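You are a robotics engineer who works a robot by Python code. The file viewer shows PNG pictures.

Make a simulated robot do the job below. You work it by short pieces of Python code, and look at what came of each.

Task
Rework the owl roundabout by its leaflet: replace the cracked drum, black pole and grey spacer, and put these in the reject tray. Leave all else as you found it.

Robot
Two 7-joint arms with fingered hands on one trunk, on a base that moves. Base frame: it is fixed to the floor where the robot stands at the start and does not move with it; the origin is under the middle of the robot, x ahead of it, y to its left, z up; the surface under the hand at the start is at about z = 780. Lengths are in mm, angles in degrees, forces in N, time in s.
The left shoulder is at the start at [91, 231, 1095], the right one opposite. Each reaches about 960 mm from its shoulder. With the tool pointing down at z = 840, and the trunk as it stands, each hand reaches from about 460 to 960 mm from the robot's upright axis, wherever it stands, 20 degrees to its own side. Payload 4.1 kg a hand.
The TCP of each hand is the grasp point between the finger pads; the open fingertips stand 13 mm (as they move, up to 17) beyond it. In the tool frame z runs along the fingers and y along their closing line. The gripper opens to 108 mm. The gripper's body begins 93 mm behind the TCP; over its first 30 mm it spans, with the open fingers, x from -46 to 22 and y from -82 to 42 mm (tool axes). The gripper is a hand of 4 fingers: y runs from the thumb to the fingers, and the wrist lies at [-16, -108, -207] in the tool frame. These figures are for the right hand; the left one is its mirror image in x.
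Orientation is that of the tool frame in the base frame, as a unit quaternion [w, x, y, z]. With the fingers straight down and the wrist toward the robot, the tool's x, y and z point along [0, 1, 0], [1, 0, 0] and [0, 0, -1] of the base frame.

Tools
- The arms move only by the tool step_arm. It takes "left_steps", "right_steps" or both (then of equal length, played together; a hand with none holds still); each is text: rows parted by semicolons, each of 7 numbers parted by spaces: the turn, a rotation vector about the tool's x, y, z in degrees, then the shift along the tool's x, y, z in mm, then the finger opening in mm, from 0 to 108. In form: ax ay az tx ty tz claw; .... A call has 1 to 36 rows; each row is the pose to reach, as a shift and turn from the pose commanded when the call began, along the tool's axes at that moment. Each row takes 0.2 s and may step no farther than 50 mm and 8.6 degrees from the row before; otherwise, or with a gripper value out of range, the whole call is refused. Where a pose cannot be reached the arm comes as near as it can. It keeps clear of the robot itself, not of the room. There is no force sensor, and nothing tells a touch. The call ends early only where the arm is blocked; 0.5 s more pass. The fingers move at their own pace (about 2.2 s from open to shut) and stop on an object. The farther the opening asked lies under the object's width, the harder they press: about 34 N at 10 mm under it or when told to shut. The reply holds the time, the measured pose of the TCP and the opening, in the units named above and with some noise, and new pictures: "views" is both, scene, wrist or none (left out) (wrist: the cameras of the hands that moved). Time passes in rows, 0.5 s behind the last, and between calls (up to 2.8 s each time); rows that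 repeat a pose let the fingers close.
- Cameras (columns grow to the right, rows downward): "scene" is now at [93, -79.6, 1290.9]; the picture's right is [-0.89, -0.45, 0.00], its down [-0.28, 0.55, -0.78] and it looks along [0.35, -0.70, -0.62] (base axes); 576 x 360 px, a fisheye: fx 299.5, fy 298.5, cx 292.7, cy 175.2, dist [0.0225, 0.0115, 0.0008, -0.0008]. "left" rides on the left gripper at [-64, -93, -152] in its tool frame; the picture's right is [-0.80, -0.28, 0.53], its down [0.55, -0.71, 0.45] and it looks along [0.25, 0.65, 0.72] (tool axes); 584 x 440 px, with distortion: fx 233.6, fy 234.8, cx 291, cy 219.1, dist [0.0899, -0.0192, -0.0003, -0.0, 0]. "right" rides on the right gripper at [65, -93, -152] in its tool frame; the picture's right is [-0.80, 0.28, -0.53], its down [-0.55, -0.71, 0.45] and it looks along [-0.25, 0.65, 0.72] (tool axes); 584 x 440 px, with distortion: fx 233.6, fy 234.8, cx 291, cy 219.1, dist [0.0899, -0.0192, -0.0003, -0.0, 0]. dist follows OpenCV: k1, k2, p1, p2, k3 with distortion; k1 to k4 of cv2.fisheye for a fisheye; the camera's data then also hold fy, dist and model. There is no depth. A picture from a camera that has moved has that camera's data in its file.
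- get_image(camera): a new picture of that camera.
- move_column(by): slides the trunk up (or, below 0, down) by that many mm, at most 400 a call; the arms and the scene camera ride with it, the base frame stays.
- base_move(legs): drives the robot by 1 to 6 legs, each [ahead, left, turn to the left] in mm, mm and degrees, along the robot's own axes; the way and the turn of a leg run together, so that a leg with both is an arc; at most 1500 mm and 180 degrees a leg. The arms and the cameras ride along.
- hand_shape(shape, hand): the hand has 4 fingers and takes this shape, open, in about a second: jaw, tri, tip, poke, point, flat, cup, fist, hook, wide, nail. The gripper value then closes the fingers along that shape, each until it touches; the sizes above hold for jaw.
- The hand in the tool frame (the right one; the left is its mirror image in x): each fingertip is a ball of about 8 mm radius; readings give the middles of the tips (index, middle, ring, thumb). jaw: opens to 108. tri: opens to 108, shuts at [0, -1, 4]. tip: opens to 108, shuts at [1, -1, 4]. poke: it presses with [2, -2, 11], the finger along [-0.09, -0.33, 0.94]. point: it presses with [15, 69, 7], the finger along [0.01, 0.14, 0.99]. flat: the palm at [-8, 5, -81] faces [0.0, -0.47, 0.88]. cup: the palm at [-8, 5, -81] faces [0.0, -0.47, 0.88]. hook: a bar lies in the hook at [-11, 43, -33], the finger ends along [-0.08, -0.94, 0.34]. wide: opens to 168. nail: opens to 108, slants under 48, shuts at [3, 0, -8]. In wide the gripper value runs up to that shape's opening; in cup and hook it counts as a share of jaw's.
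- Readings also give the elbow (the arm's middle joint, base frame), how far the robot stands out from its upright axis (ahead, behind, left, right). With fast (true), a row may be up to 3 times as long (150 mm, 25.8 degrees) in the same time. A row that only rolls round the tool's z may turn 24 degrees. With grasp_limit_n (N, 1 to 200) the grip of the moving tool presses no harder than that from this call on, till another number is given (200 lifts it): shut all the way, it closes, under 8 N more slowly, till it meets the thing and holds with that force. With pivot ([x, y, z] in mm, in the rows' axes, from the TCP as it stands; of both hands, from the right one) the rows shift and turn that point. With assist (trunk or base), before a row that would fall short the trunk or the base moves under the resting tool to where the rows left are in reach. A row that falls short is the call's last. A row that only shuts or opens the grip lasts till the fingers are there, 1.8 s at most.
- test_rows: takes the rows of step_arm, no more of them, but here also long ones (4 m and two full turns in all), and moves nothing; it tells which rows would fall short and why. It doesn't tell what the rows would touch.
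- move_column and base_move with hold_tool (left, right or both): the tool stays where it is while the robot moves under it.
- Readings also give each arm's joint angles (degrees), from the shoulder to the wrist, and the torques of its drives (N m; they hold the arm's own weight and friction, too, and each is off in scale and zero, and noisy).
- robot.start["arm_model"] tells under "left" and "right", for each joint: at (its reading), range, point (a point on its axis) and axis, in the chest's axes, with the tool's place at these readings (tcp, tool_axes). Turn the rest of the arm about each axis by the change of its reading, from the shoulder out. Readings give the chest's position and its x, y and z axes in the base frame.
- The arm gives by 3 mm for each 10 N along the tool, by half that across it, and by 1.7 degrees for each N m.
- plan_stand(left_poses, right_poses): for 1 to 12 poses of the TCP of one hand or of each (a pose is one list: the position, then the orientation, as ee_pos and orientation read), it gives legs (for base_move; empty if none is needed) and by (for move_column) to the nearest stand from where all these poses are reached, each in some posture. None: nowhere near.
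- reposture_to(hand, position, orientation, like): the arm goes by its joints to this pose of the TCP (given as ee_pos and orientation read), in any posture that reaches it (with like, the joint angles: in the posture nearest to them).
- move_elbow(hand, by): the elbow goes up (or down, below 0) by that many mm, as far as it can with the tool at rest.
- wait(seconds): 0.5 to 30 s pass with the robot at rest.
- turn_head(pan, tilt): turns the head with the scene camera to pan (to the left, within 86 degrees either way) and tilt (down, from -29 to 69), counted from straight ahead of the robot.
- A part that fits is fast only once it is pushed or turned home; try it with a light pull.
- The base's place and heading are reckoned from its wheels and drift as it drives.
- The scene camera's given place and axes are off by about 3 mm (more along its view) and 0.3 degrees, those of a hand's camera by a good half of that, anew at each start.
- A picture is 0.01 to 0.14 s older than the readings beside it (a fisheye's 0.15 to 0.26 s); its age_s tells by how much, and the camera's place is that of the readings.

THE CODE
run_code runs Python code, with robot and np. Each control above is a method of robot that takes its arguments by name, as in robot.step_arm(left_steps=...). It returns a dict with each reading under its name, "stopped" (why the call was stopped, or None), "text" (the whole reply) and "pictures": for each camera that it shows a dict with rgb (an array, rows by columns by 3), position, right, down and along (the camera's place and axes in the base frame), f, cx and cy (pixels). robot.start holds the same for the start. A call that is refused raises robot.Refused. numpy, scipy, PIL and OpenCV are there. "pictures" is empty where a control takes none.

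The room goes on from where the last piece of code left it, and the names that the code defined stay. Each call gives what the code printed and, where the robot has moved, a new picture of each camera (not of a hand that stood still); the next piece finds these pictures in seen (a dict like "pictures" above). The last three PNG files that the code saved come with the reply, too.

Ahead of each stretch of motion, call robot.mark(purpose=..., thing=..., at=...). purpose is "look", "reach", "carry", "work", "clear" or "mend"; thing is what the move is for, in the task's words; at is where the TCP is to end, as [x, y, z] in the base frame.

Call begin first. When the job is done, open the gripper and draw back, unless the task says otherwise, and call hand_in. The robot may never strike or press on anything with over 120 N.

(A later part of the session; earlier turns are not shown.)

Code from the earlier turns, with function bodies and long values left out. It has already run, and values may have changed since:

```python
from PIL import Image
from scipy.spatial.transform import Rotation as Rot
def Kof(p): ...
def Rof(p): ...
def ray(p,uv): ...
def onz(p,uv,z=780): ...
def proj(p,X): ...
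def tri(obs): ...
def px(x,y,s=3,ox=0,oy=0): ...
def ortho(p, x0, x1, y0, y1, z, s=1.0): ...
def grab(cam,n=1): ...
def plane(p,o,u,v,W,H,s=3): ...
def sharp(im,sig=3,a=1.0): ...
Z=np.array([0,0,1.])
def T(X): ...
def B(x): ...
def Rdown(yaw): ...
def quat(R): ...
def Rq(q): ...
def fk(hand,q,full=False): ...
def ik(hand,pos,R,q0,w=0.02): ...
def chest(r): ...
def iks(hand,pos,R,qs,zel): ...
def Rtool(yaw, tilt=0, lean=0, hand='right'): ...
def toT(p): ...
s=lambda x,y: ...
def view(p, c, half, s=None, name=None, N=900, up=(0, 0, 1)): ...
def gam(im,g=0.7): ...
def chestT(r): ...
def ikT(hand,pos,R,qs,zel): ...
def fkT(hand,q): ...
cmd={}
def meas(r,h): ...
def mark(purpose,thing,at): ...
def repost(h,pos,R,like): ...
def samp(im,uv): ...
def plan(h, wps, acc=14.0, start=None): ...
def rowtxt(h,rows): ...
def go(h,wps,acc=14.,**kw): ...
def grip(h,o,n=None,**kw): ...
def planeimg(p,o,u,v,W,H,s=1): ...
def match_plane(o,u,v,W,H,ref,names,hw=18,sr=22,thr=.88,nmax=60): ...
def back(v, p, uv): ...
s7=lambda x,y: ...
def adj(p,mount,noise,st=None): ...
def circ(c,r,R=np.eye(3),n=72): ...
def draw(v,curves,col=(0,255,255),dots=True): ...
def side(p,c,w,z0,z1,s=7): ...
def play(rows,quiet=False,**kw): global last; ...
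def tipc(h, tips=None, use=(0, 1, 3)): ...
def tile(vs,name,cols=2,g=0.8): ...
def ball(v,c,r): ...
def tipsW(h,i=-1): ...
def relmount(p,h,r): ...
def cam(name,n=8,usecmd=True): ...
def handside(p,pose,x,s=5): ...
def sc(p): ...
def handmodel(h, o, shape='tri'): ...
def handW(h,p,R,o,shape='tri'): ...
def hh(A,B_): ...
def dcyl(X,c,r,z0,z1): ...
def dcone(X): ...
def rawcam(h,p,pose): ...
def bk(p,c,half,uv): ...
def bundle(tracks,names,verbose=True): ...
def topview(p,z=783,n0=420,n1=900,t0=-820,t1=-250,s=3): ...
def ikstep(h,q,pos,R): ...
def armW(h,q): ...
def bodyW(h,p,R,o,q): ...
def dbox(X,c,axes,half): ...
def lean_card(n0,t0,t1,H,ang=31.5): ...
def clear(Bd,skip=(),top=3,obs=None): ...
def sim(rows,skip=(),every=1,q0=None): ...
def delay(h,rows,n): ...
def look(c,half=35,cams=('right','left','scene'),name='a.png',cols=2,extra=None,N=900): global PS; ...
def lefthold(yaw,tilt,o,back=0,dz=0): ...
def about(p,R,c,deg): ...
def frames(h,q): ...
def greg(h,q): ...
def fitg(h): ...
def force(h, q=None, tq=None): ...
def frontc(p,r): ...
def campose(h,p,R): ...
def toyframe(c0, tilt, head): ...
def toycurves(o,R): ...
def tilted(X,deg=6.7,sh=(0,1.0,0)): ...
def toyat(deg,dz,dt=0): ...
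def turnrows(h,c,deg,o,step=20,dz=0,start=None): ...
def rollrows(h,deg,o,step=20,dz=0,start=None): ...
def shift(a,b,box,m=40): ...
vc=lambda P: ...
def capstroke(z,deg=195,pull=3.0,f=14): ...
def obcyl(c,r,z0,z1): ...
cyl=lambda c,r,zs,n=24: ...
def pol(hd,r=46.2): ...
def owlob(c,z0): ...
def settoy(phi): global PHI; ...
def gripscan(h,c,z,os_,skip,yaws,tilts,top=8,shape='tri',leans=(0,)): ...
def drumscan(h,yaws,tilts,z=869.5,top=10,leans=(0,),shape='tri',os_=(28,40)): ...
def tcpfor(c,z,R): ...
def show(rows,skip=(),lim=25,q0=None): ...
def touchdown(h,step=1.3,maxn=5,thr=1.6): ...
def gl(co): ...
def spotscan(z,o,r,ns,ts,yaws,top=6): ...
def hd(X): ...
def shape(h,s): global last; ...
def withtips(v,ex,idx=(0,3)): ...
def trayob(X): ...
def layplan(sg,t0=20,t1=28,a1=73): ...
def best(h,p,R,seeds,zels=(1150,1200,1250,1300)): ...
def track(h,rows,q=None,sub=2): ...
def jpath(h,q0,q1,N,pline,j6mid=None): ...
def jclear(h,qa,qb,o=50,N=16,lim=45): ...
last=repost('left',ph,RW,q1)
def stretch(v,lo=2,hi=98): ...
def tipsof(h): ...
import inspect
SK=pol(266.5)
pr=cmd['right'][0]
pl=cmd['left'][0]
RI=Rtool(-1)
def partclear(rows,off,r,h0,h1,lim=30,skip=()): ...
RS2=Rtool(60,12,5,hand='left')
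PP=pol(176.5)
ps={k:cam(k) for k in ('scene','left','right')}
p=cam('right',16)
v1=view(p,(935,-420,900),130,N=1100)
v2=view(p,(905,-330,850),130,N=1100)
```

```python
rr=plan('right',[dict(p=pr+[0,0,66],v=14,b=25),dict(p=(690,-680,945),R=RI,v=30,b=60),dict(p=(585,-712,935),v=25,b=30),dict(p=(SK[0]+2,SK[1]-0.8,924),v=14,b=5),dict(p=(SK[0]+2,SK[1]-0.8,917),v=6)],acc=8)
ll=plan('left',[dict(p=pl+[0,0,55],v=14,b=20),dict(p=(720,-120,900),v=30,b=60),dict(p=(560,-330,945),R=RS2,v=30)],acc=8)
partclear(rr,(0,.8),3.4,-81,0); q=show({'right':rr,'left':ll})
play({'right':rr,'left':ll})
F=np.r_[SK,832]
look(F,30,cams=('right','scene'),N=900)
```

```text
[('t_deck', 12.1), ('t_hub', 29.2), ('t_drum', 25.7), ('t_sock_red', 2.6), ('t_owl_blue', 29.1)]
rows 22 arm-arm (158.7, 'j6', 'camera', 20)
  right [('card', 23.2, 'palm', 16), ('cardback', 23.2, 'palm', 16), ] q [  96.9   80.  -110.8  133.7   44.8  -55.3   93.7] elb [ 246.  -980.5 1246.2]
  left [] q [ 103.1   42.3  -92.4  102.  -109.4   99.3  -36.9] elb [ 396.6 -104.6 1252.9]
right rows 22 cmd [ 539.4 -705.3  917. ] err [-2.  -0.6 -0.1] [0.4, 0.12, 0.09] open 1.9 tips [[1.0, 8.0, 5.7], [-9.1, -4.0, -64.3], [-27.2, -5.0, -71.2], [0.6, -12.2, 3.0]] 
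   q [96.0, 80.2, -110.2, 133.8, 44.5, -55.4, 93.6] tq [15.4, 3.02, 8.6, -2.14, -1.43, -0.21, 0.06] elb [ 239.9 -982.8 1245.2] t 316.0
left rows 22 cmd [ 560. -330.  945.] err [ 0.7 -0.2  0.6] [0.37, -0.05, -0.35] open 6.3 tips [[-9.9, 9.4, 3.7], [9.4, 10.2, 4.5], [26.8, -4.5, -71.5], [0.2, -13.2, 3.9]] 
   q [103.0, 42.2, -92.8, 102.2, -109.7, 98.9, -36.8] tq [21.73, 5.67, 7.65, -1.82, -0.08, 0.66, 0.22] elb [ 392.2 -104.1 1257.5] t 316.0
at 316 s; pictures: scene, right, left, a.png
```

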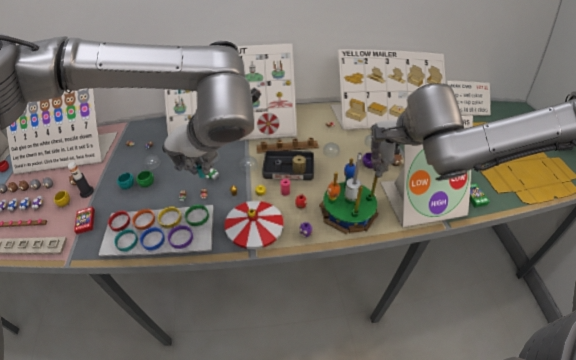

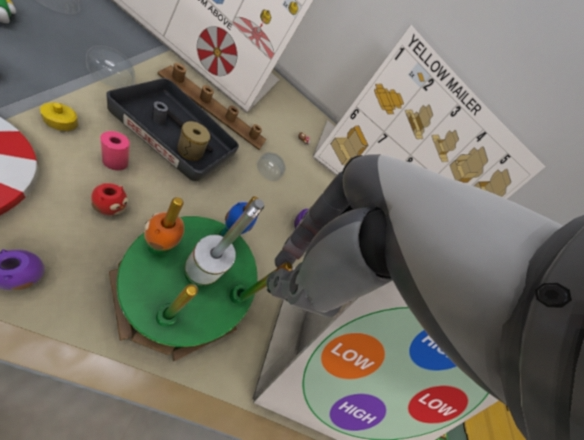

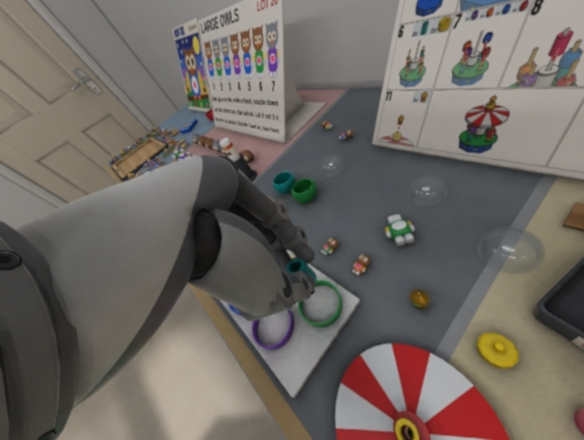

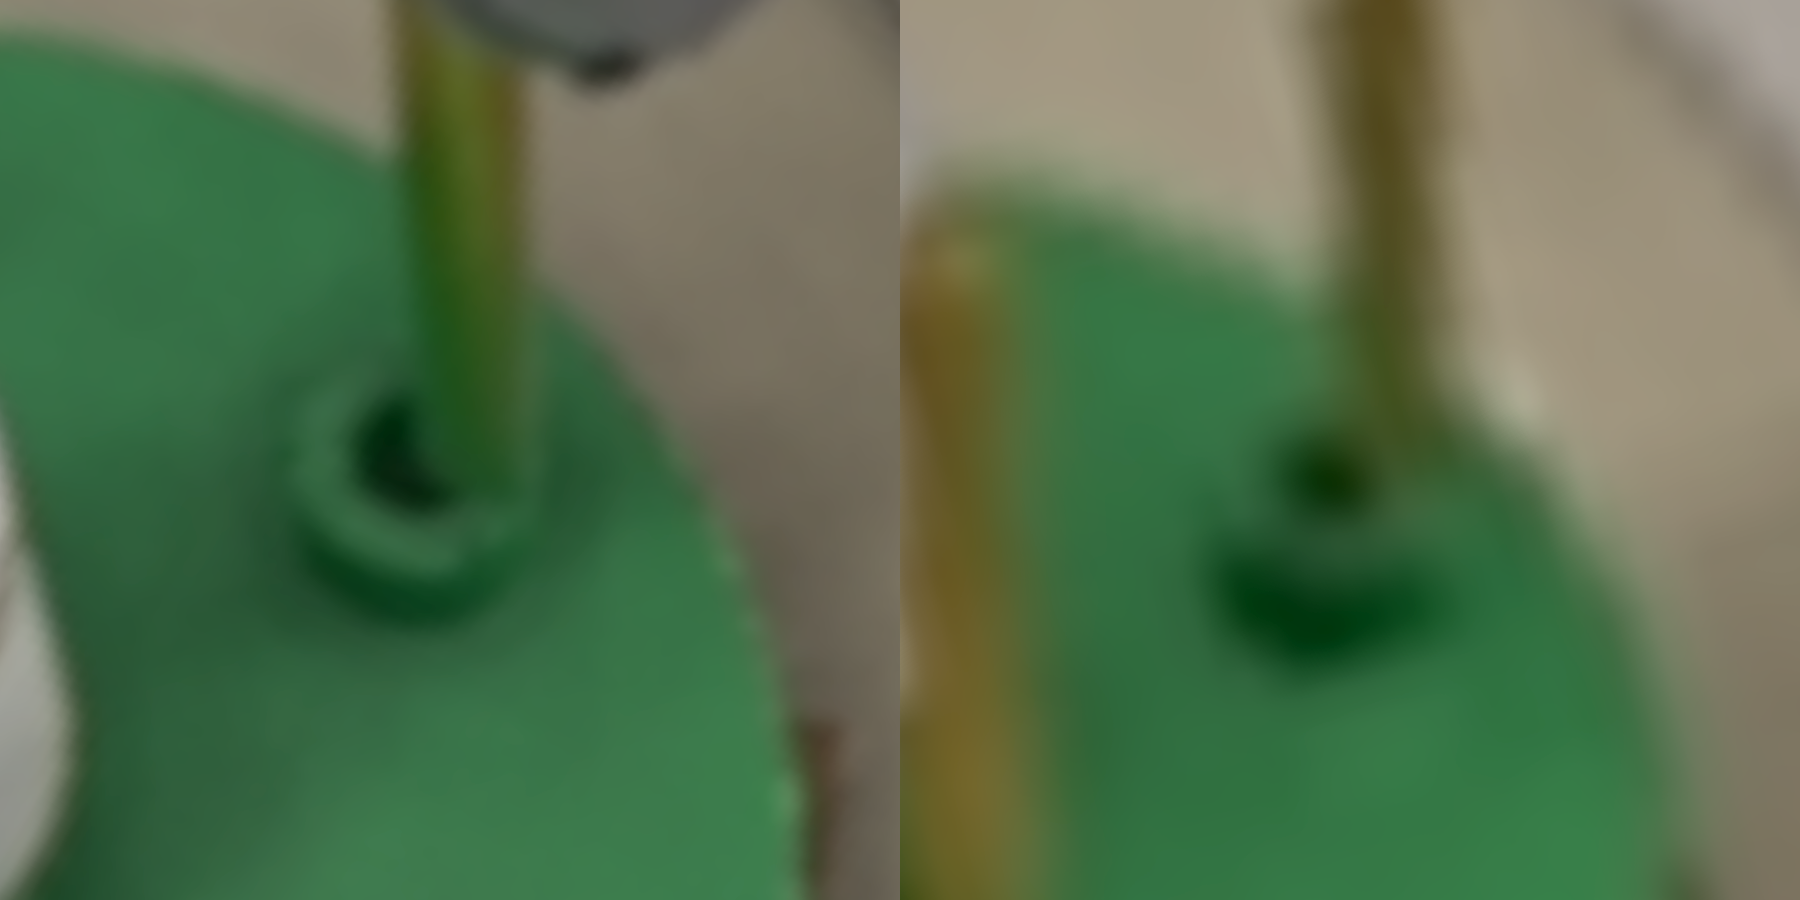

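```python
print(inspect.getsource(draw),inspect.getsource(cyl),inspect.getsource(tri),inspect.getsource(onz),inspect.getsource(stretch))
PS={k:cam(k,24) for k in ('right','scene')}
def ratio(v,lo=None,hi=None,a=0,b=1):
    im=v['rgb'].astype(float)+4; x=im[...,a]/im[...,b]; lo=np.percentile(x,1) if lo is None else lo; hi=np.percentile(x,99) if hi is None else hi
    w=dict(v); w['rgb']=np.repeat((np.clip((x-lo)/(hi-lo),0,1)*255).astype(np.uint8)[...,None],3,2); return w
VR=view(PS['right'],np.r_[SK,850],40); VS=view(PS['scene'],np.r_[SK,865],50)
tile([VR,VS,ratio(VR,.3,1.4),ratio(VS,.3,1.5)],'a.png')
```

```text
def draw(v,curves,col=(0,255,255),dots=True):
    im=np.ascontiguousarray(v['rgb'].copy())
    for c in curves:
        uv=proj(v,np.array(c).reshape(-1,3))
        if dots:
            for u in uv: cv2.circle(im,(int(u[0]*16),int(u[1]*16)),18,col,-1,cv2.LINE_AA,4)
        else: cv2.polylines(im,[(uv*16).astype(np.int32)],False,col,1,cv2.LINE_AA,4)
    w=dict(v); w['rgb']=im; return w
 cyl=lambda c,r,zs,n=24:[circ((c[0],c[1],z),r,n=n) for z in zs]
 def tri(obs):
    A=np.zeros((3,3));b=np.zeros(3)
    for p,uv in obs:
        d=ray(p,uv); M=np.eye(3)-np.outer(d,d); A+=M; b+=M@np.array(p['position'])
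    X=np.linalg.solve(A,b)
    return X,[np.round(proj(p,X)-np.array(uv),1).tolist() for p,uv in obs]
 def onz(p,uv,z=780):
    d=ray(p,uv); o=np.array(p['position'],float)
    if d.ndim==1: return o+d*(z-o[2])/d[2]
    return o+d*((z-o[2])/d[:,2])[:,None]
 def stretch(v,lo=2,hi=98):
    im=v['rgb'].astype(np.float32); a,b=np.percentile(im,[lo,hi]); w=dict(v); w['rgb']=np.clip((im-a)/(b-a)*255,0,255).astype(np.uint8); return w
at 316 s; pictures: a.png
```

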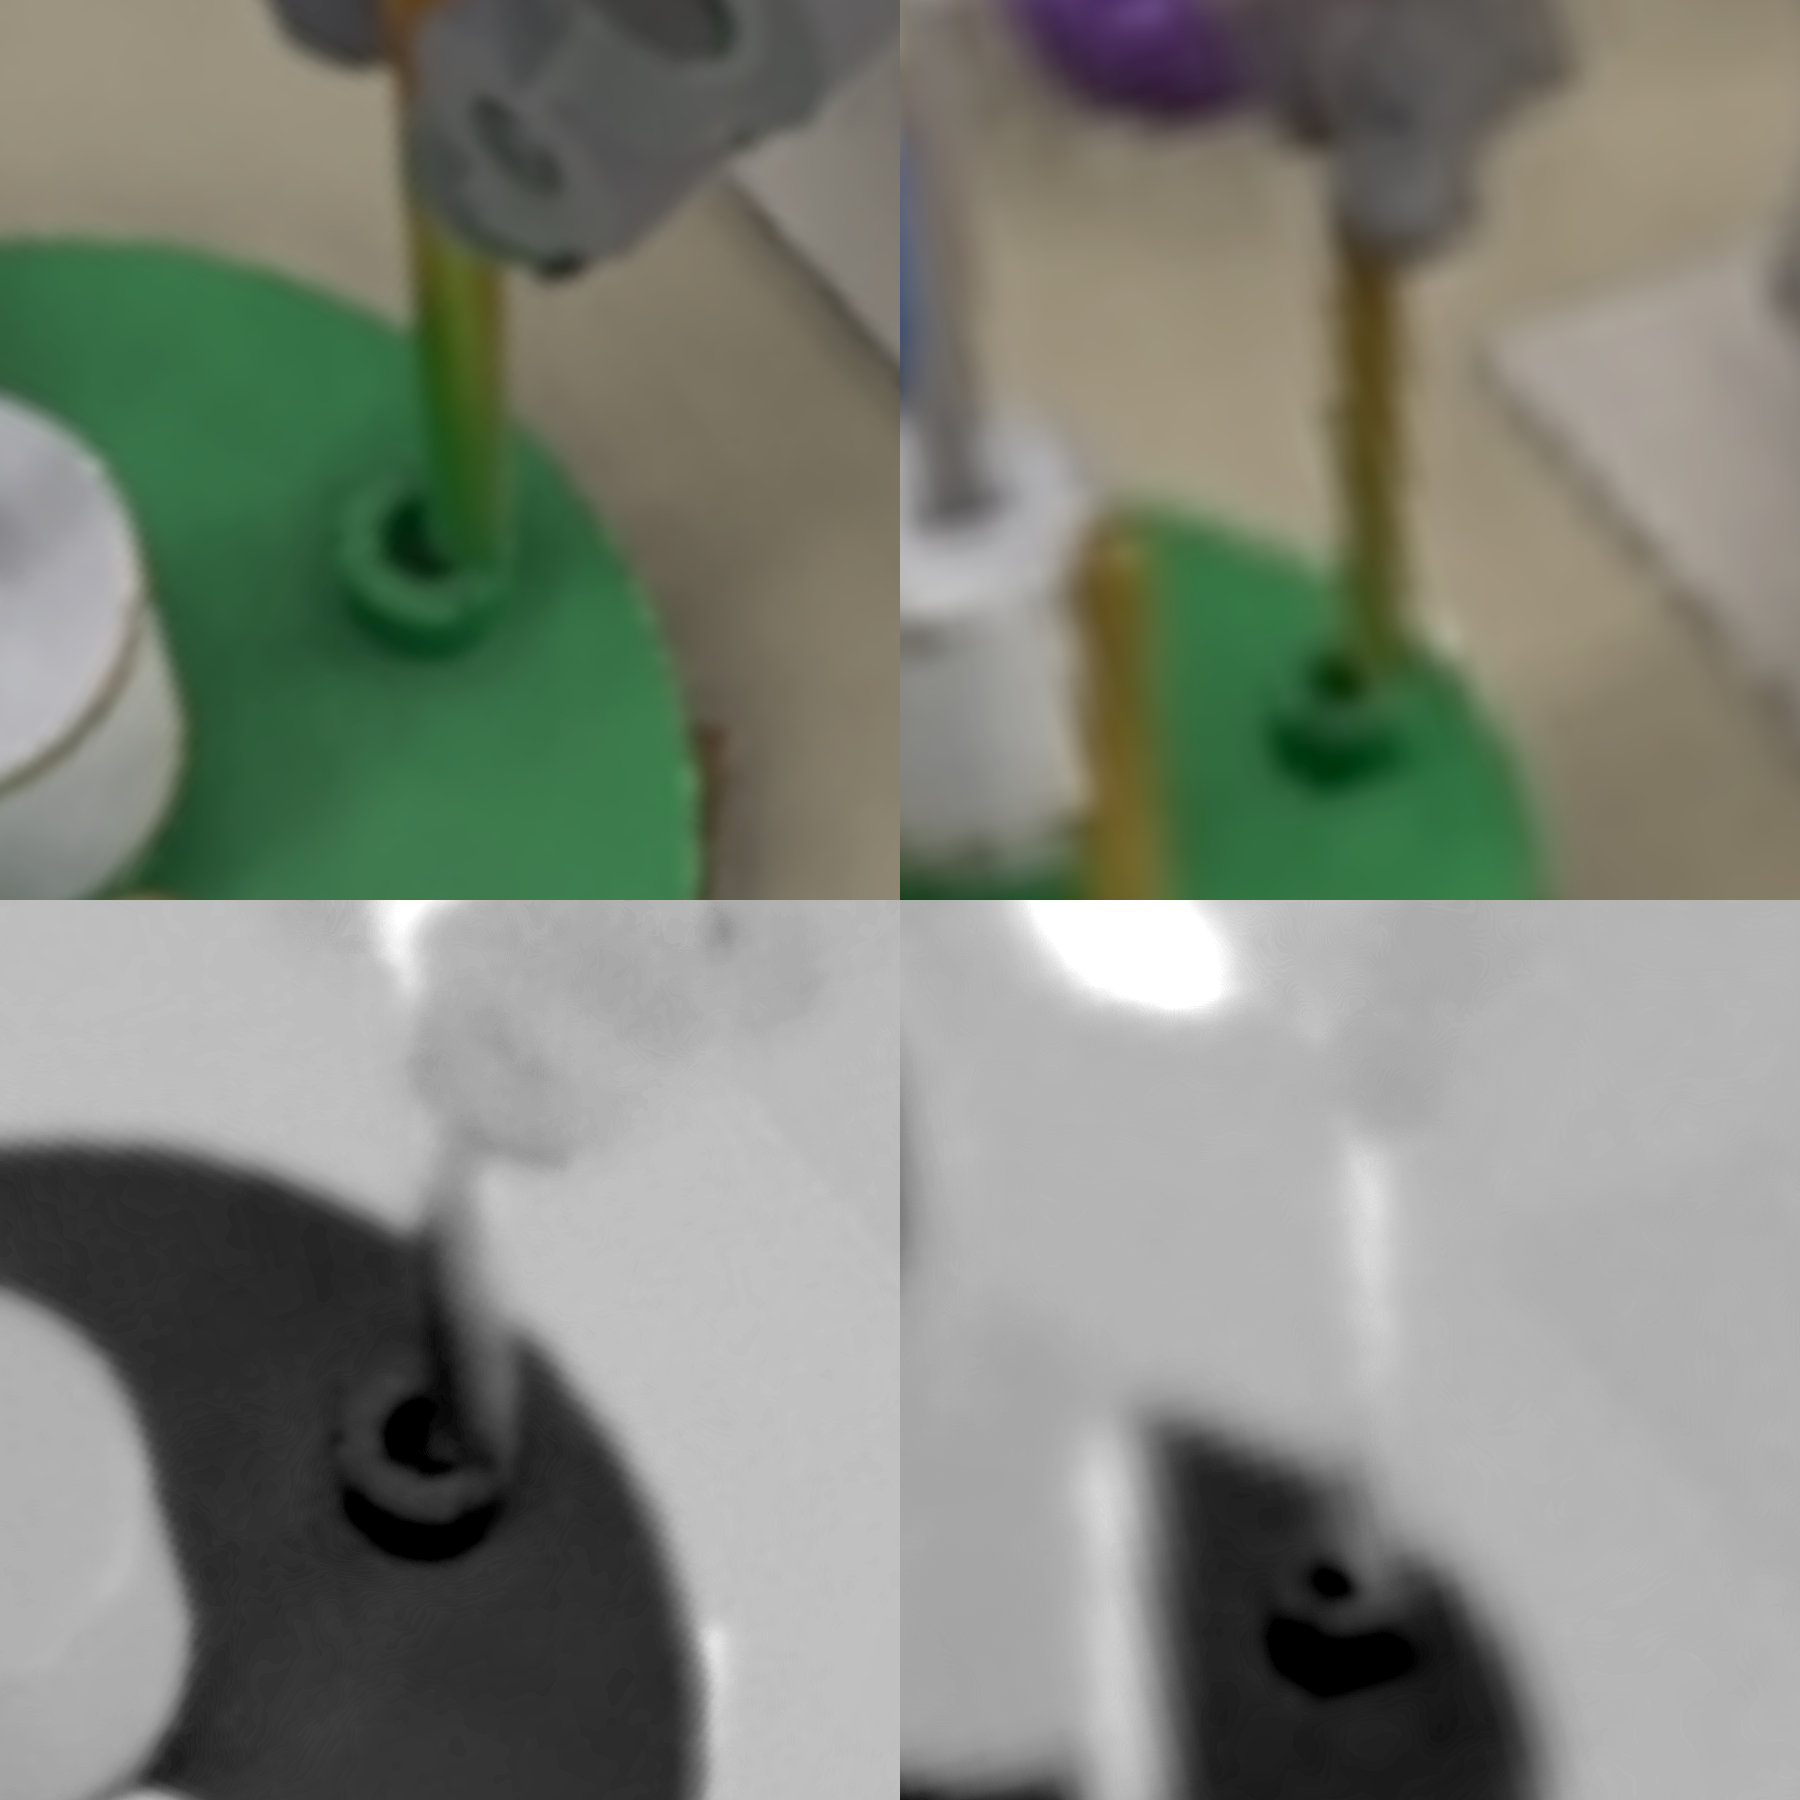

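```python
hR=onz(VR,(428,540),829.5); hS=onz(VS,(443,680),829.5)
fR=onz(VR,(477,541),836); fS=onz(VS,(480,672),836)
print(hR,hS,fR,fS,fR-hR,fS-hS)
p0,R0=cmd['right']; tp=np.array(last['right_fingertips']); mid=p0+R0@((tp[0]+tp[3])/2); print(mid)
def polec(top,foot,r=3.35,n=5): return [circ(top+(foot-top)*u,r,n=20) for u in np.linspace(0,1,n)]
top=mid+(mid-fR)/np.linalg.norm(mid-fR)*10
V2=view(PS['right'],np.r_[SK,885],50)
tile([draw(VR,cyl(hR,8,[829.5,820.5])+cyl(hR,3.9,[829.5])+polec(top,fR)),draw(VS,cyl(hS,8,[829.5,820.5])+cyl(hS,3.9,[829.5])+polec(top+hS-hR,fR+hS-hR)),draw(V2,polec(top,fR))],'a.png')
```

```text
[ 539.1 -703.2  829.5] [ 537.6 -703.8  829.5] [ 533.9 -705.1  836. ] [ 530.8 -704.8  836. ] [-5.2 -1.9  6.5] [-6.8 -1.   6.5]
[ 537.3 -704.5  912.6]
at 316 s; pictures: a.png
```

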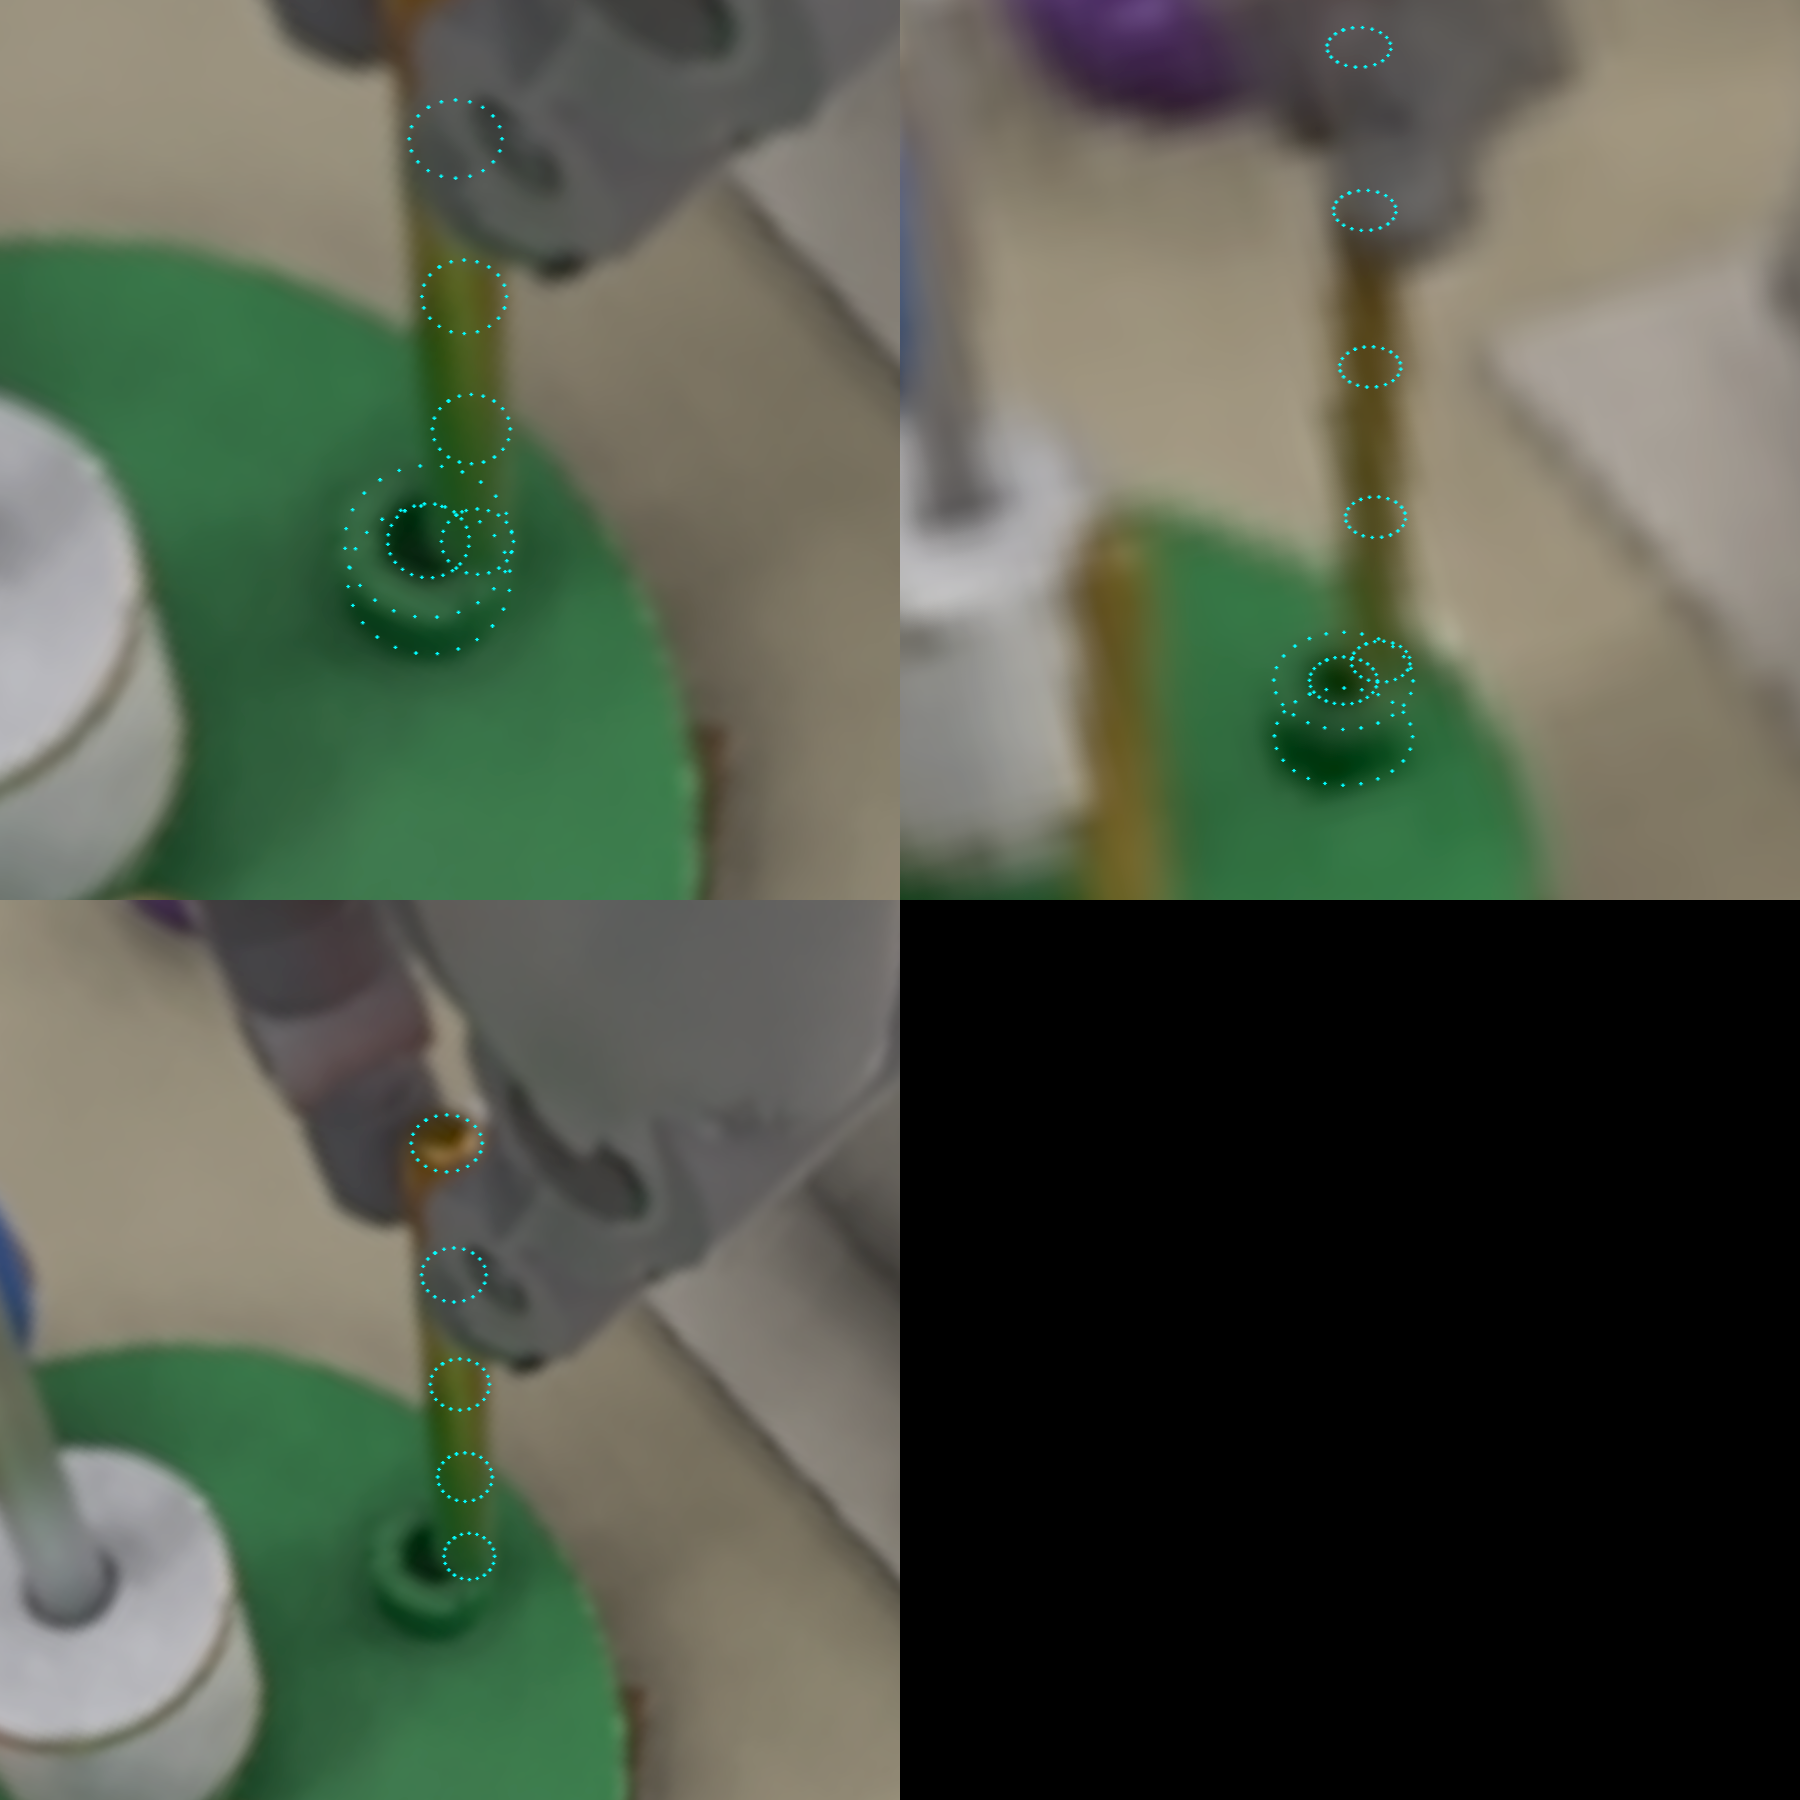

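```python
def upright(p0,R0,pivot,foot,target):
    d=(foot-pivot)/np.linalg.norm(foot-pivot); ax=np.cross(d,-Z); Q=Rot.from_rotvec(ax/np.linalg.norm(ax)*np.arcsin(np.linalg.norm(ax))).as_matrix()
    f2=pivot+Q@(foot-pivot); p2=pivot+Q@(p0-pivot)
    return p2+(np.array(target)-f2),Q@R0
FOOT=R0.T@(fR-p0); MID=R0.T@(mid-p0)
p1,R1=upright(p0,R0,mid,fR,(hR[0]+0.2,hR[1],832.5))
print(p1,FOOT)
mark('carry','gold pole into the empty socket',p1-[0,0,12])
go('right',[dict(p=p1,R=R1,v=5)],acc=5)
PS={k:cam(k,24) for k in ('right','scene')}
VR=view(PS['right'],np.r_[SK,835],25); VS=view(PS['scene'],np.r_[SK,840],30)
p0,R0=cmd['right']; f_=p0+R0@FOOT; m_=p0+R0@MID
tile([VR,VS,draw(VR,cyl(hR,8,[829.5,820.5])+polec(m_,f_)),ratio(VR,.3,1.0)],'a.png')
```

```text
[ 541.2 -704.1  913.7] [ 0.1 -5.5 81. ]
right rows 4 cmd [ 541.2 -704.1  913.7] err [0.1 0.3 0.7] [-0.05, -0.16, -0.0] open 1.9 tips [[1.0, 8.0, 5.7], [-9.1, -4.0, -64.3], [-27.2, -5.0, -71.2], [0.9, -11.4, 3.0]] 
   q [93.8, 80.3, -109.7, 134.5, 38.6, -55.9, 96.7] tq [15.06, 4.07, 8.27, -1.68, -1.49, -0.07, 0.11] elb [ 241.8 -986.4 1236.7] t 317.3
at 317 s; pictures: scene, a.png
```

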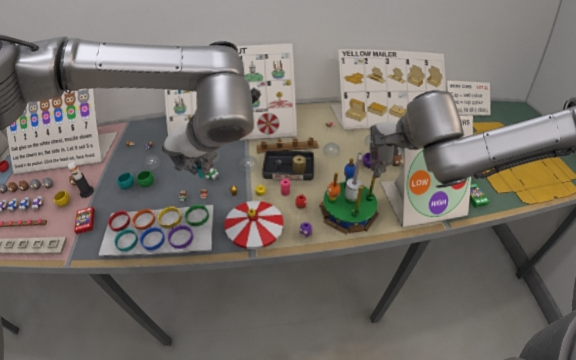

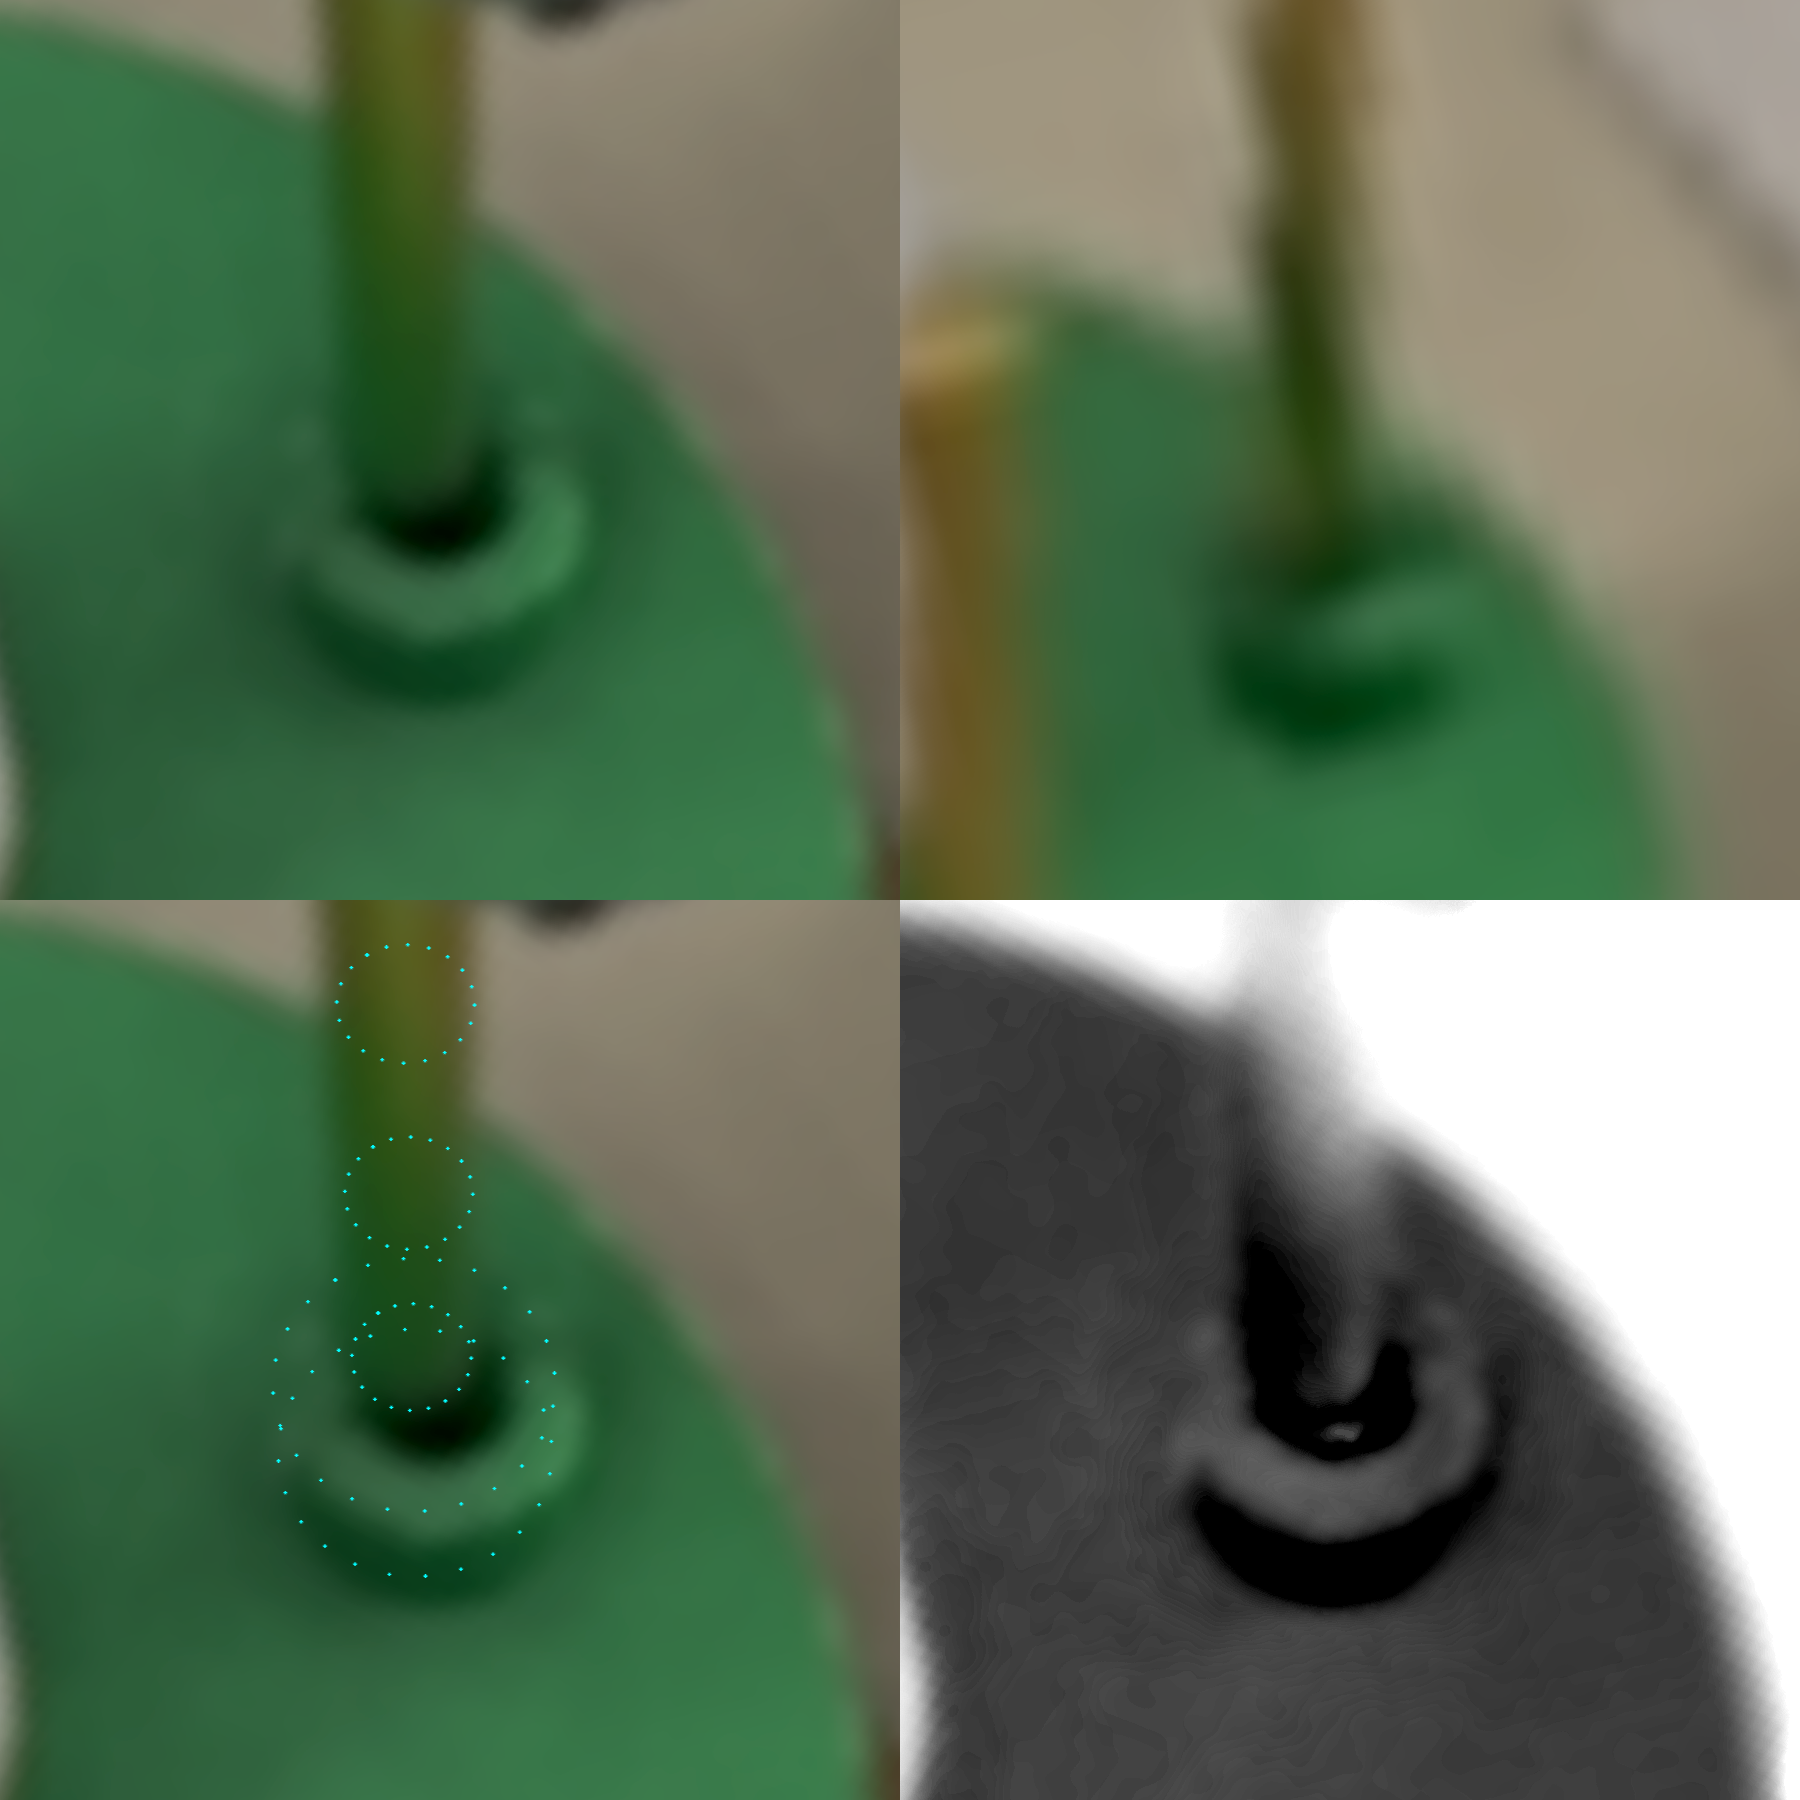

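```python
hR=onz(VR,(434,500),829.5); fR=onz(VR,(406,452),832.5)
print(hR,fR,hR-fR, f_)
tile([draw(stretch(VR),cyl(hR,8.2,[829.5,820.5])+cyl(hR,4.2,[829.5])+polec(m_,fR))],'a.png',1)
```

```text
[ 537.5 -703.5  829.5] [ 539.7 -703.1  832.5] [-2.2 -0.4 -3. ] [ 539.3 -703.2  832.5]
at 317 s; pictures: a.png
```

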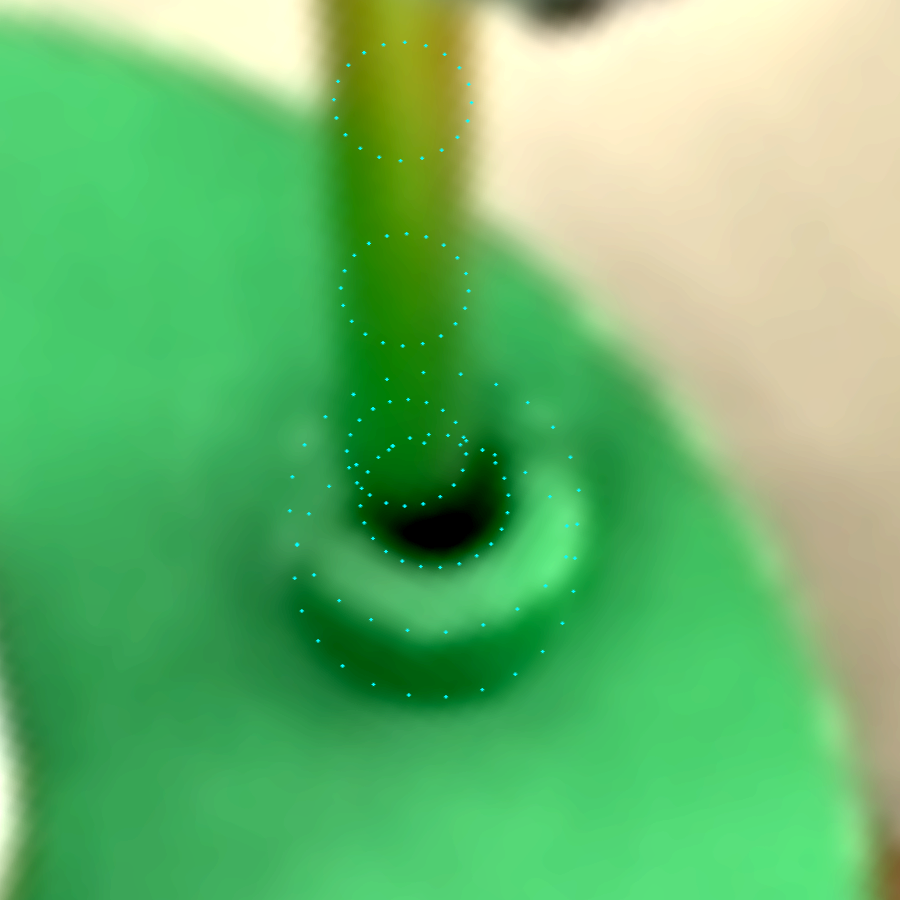

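```python
p0,R0=cmd['right']
rows=[(p0+[-1.6,-0.4,-0.3],R0,0),(p0+[-2.3,-0.5,-1.0],R0,0),(p0+[-2.3,-0.5,-2.2],R0,0),(p0+[-2.3,-0.5,-3.6],R0,0),(p0+[-2.3,-0.5,-5.0],R0,0),(p0+[-2.3,-0.5,-6.0],R0,0)]
play({'right':rows}); print(force('right'))
def polelook():
    global PS,VR,VS,V2,f_,m_
    PS={k:cam(k,16) for k in ('right','scene')}
    VR=view(PS['right'],np.r_[SK,835],25); VS=view(PS['scene'],np.r_[SK,865],55); V2=view(PS['right'],np.r_[SK,885],45)
    p0,R0=cmd['right']; f_=p0+R0@FOOT; m_=p0+R0@MID
    tile([VR,VS,draw(VR,cyl(hR,8.2,[829.5,820.5])+polec(m_,f_)),draw(V2,polec(m_+[0,0,10],f_))],'a.png')
polelook()
```

```text
right rows 6 cmd [ 538.9 -704.6  907.7] err [-0.3 -0.6  0.4] [-0.05, -0.16, -0.0] open 1.9 tips [[1.0, 8.0, 5.7], [-9.1, -4.0, -64.3], [-27.2, -5.0, -71.2], [0.9, -11.4, 3.0]] 
   q [92.6, 80.3, -109.7, 134.6, 37.2, -55.9, 97.4] tq [15.5, 3.61, 7.93, -1.4, -1.55, -0.27, 0.09] elb [ 242.5 -984.8 1235.3] t 319.0
([-1.2, 0.1, 0.3], [1.1, 0.3, 1.0])
at 319 s; pictures: scene, right, a.png
```

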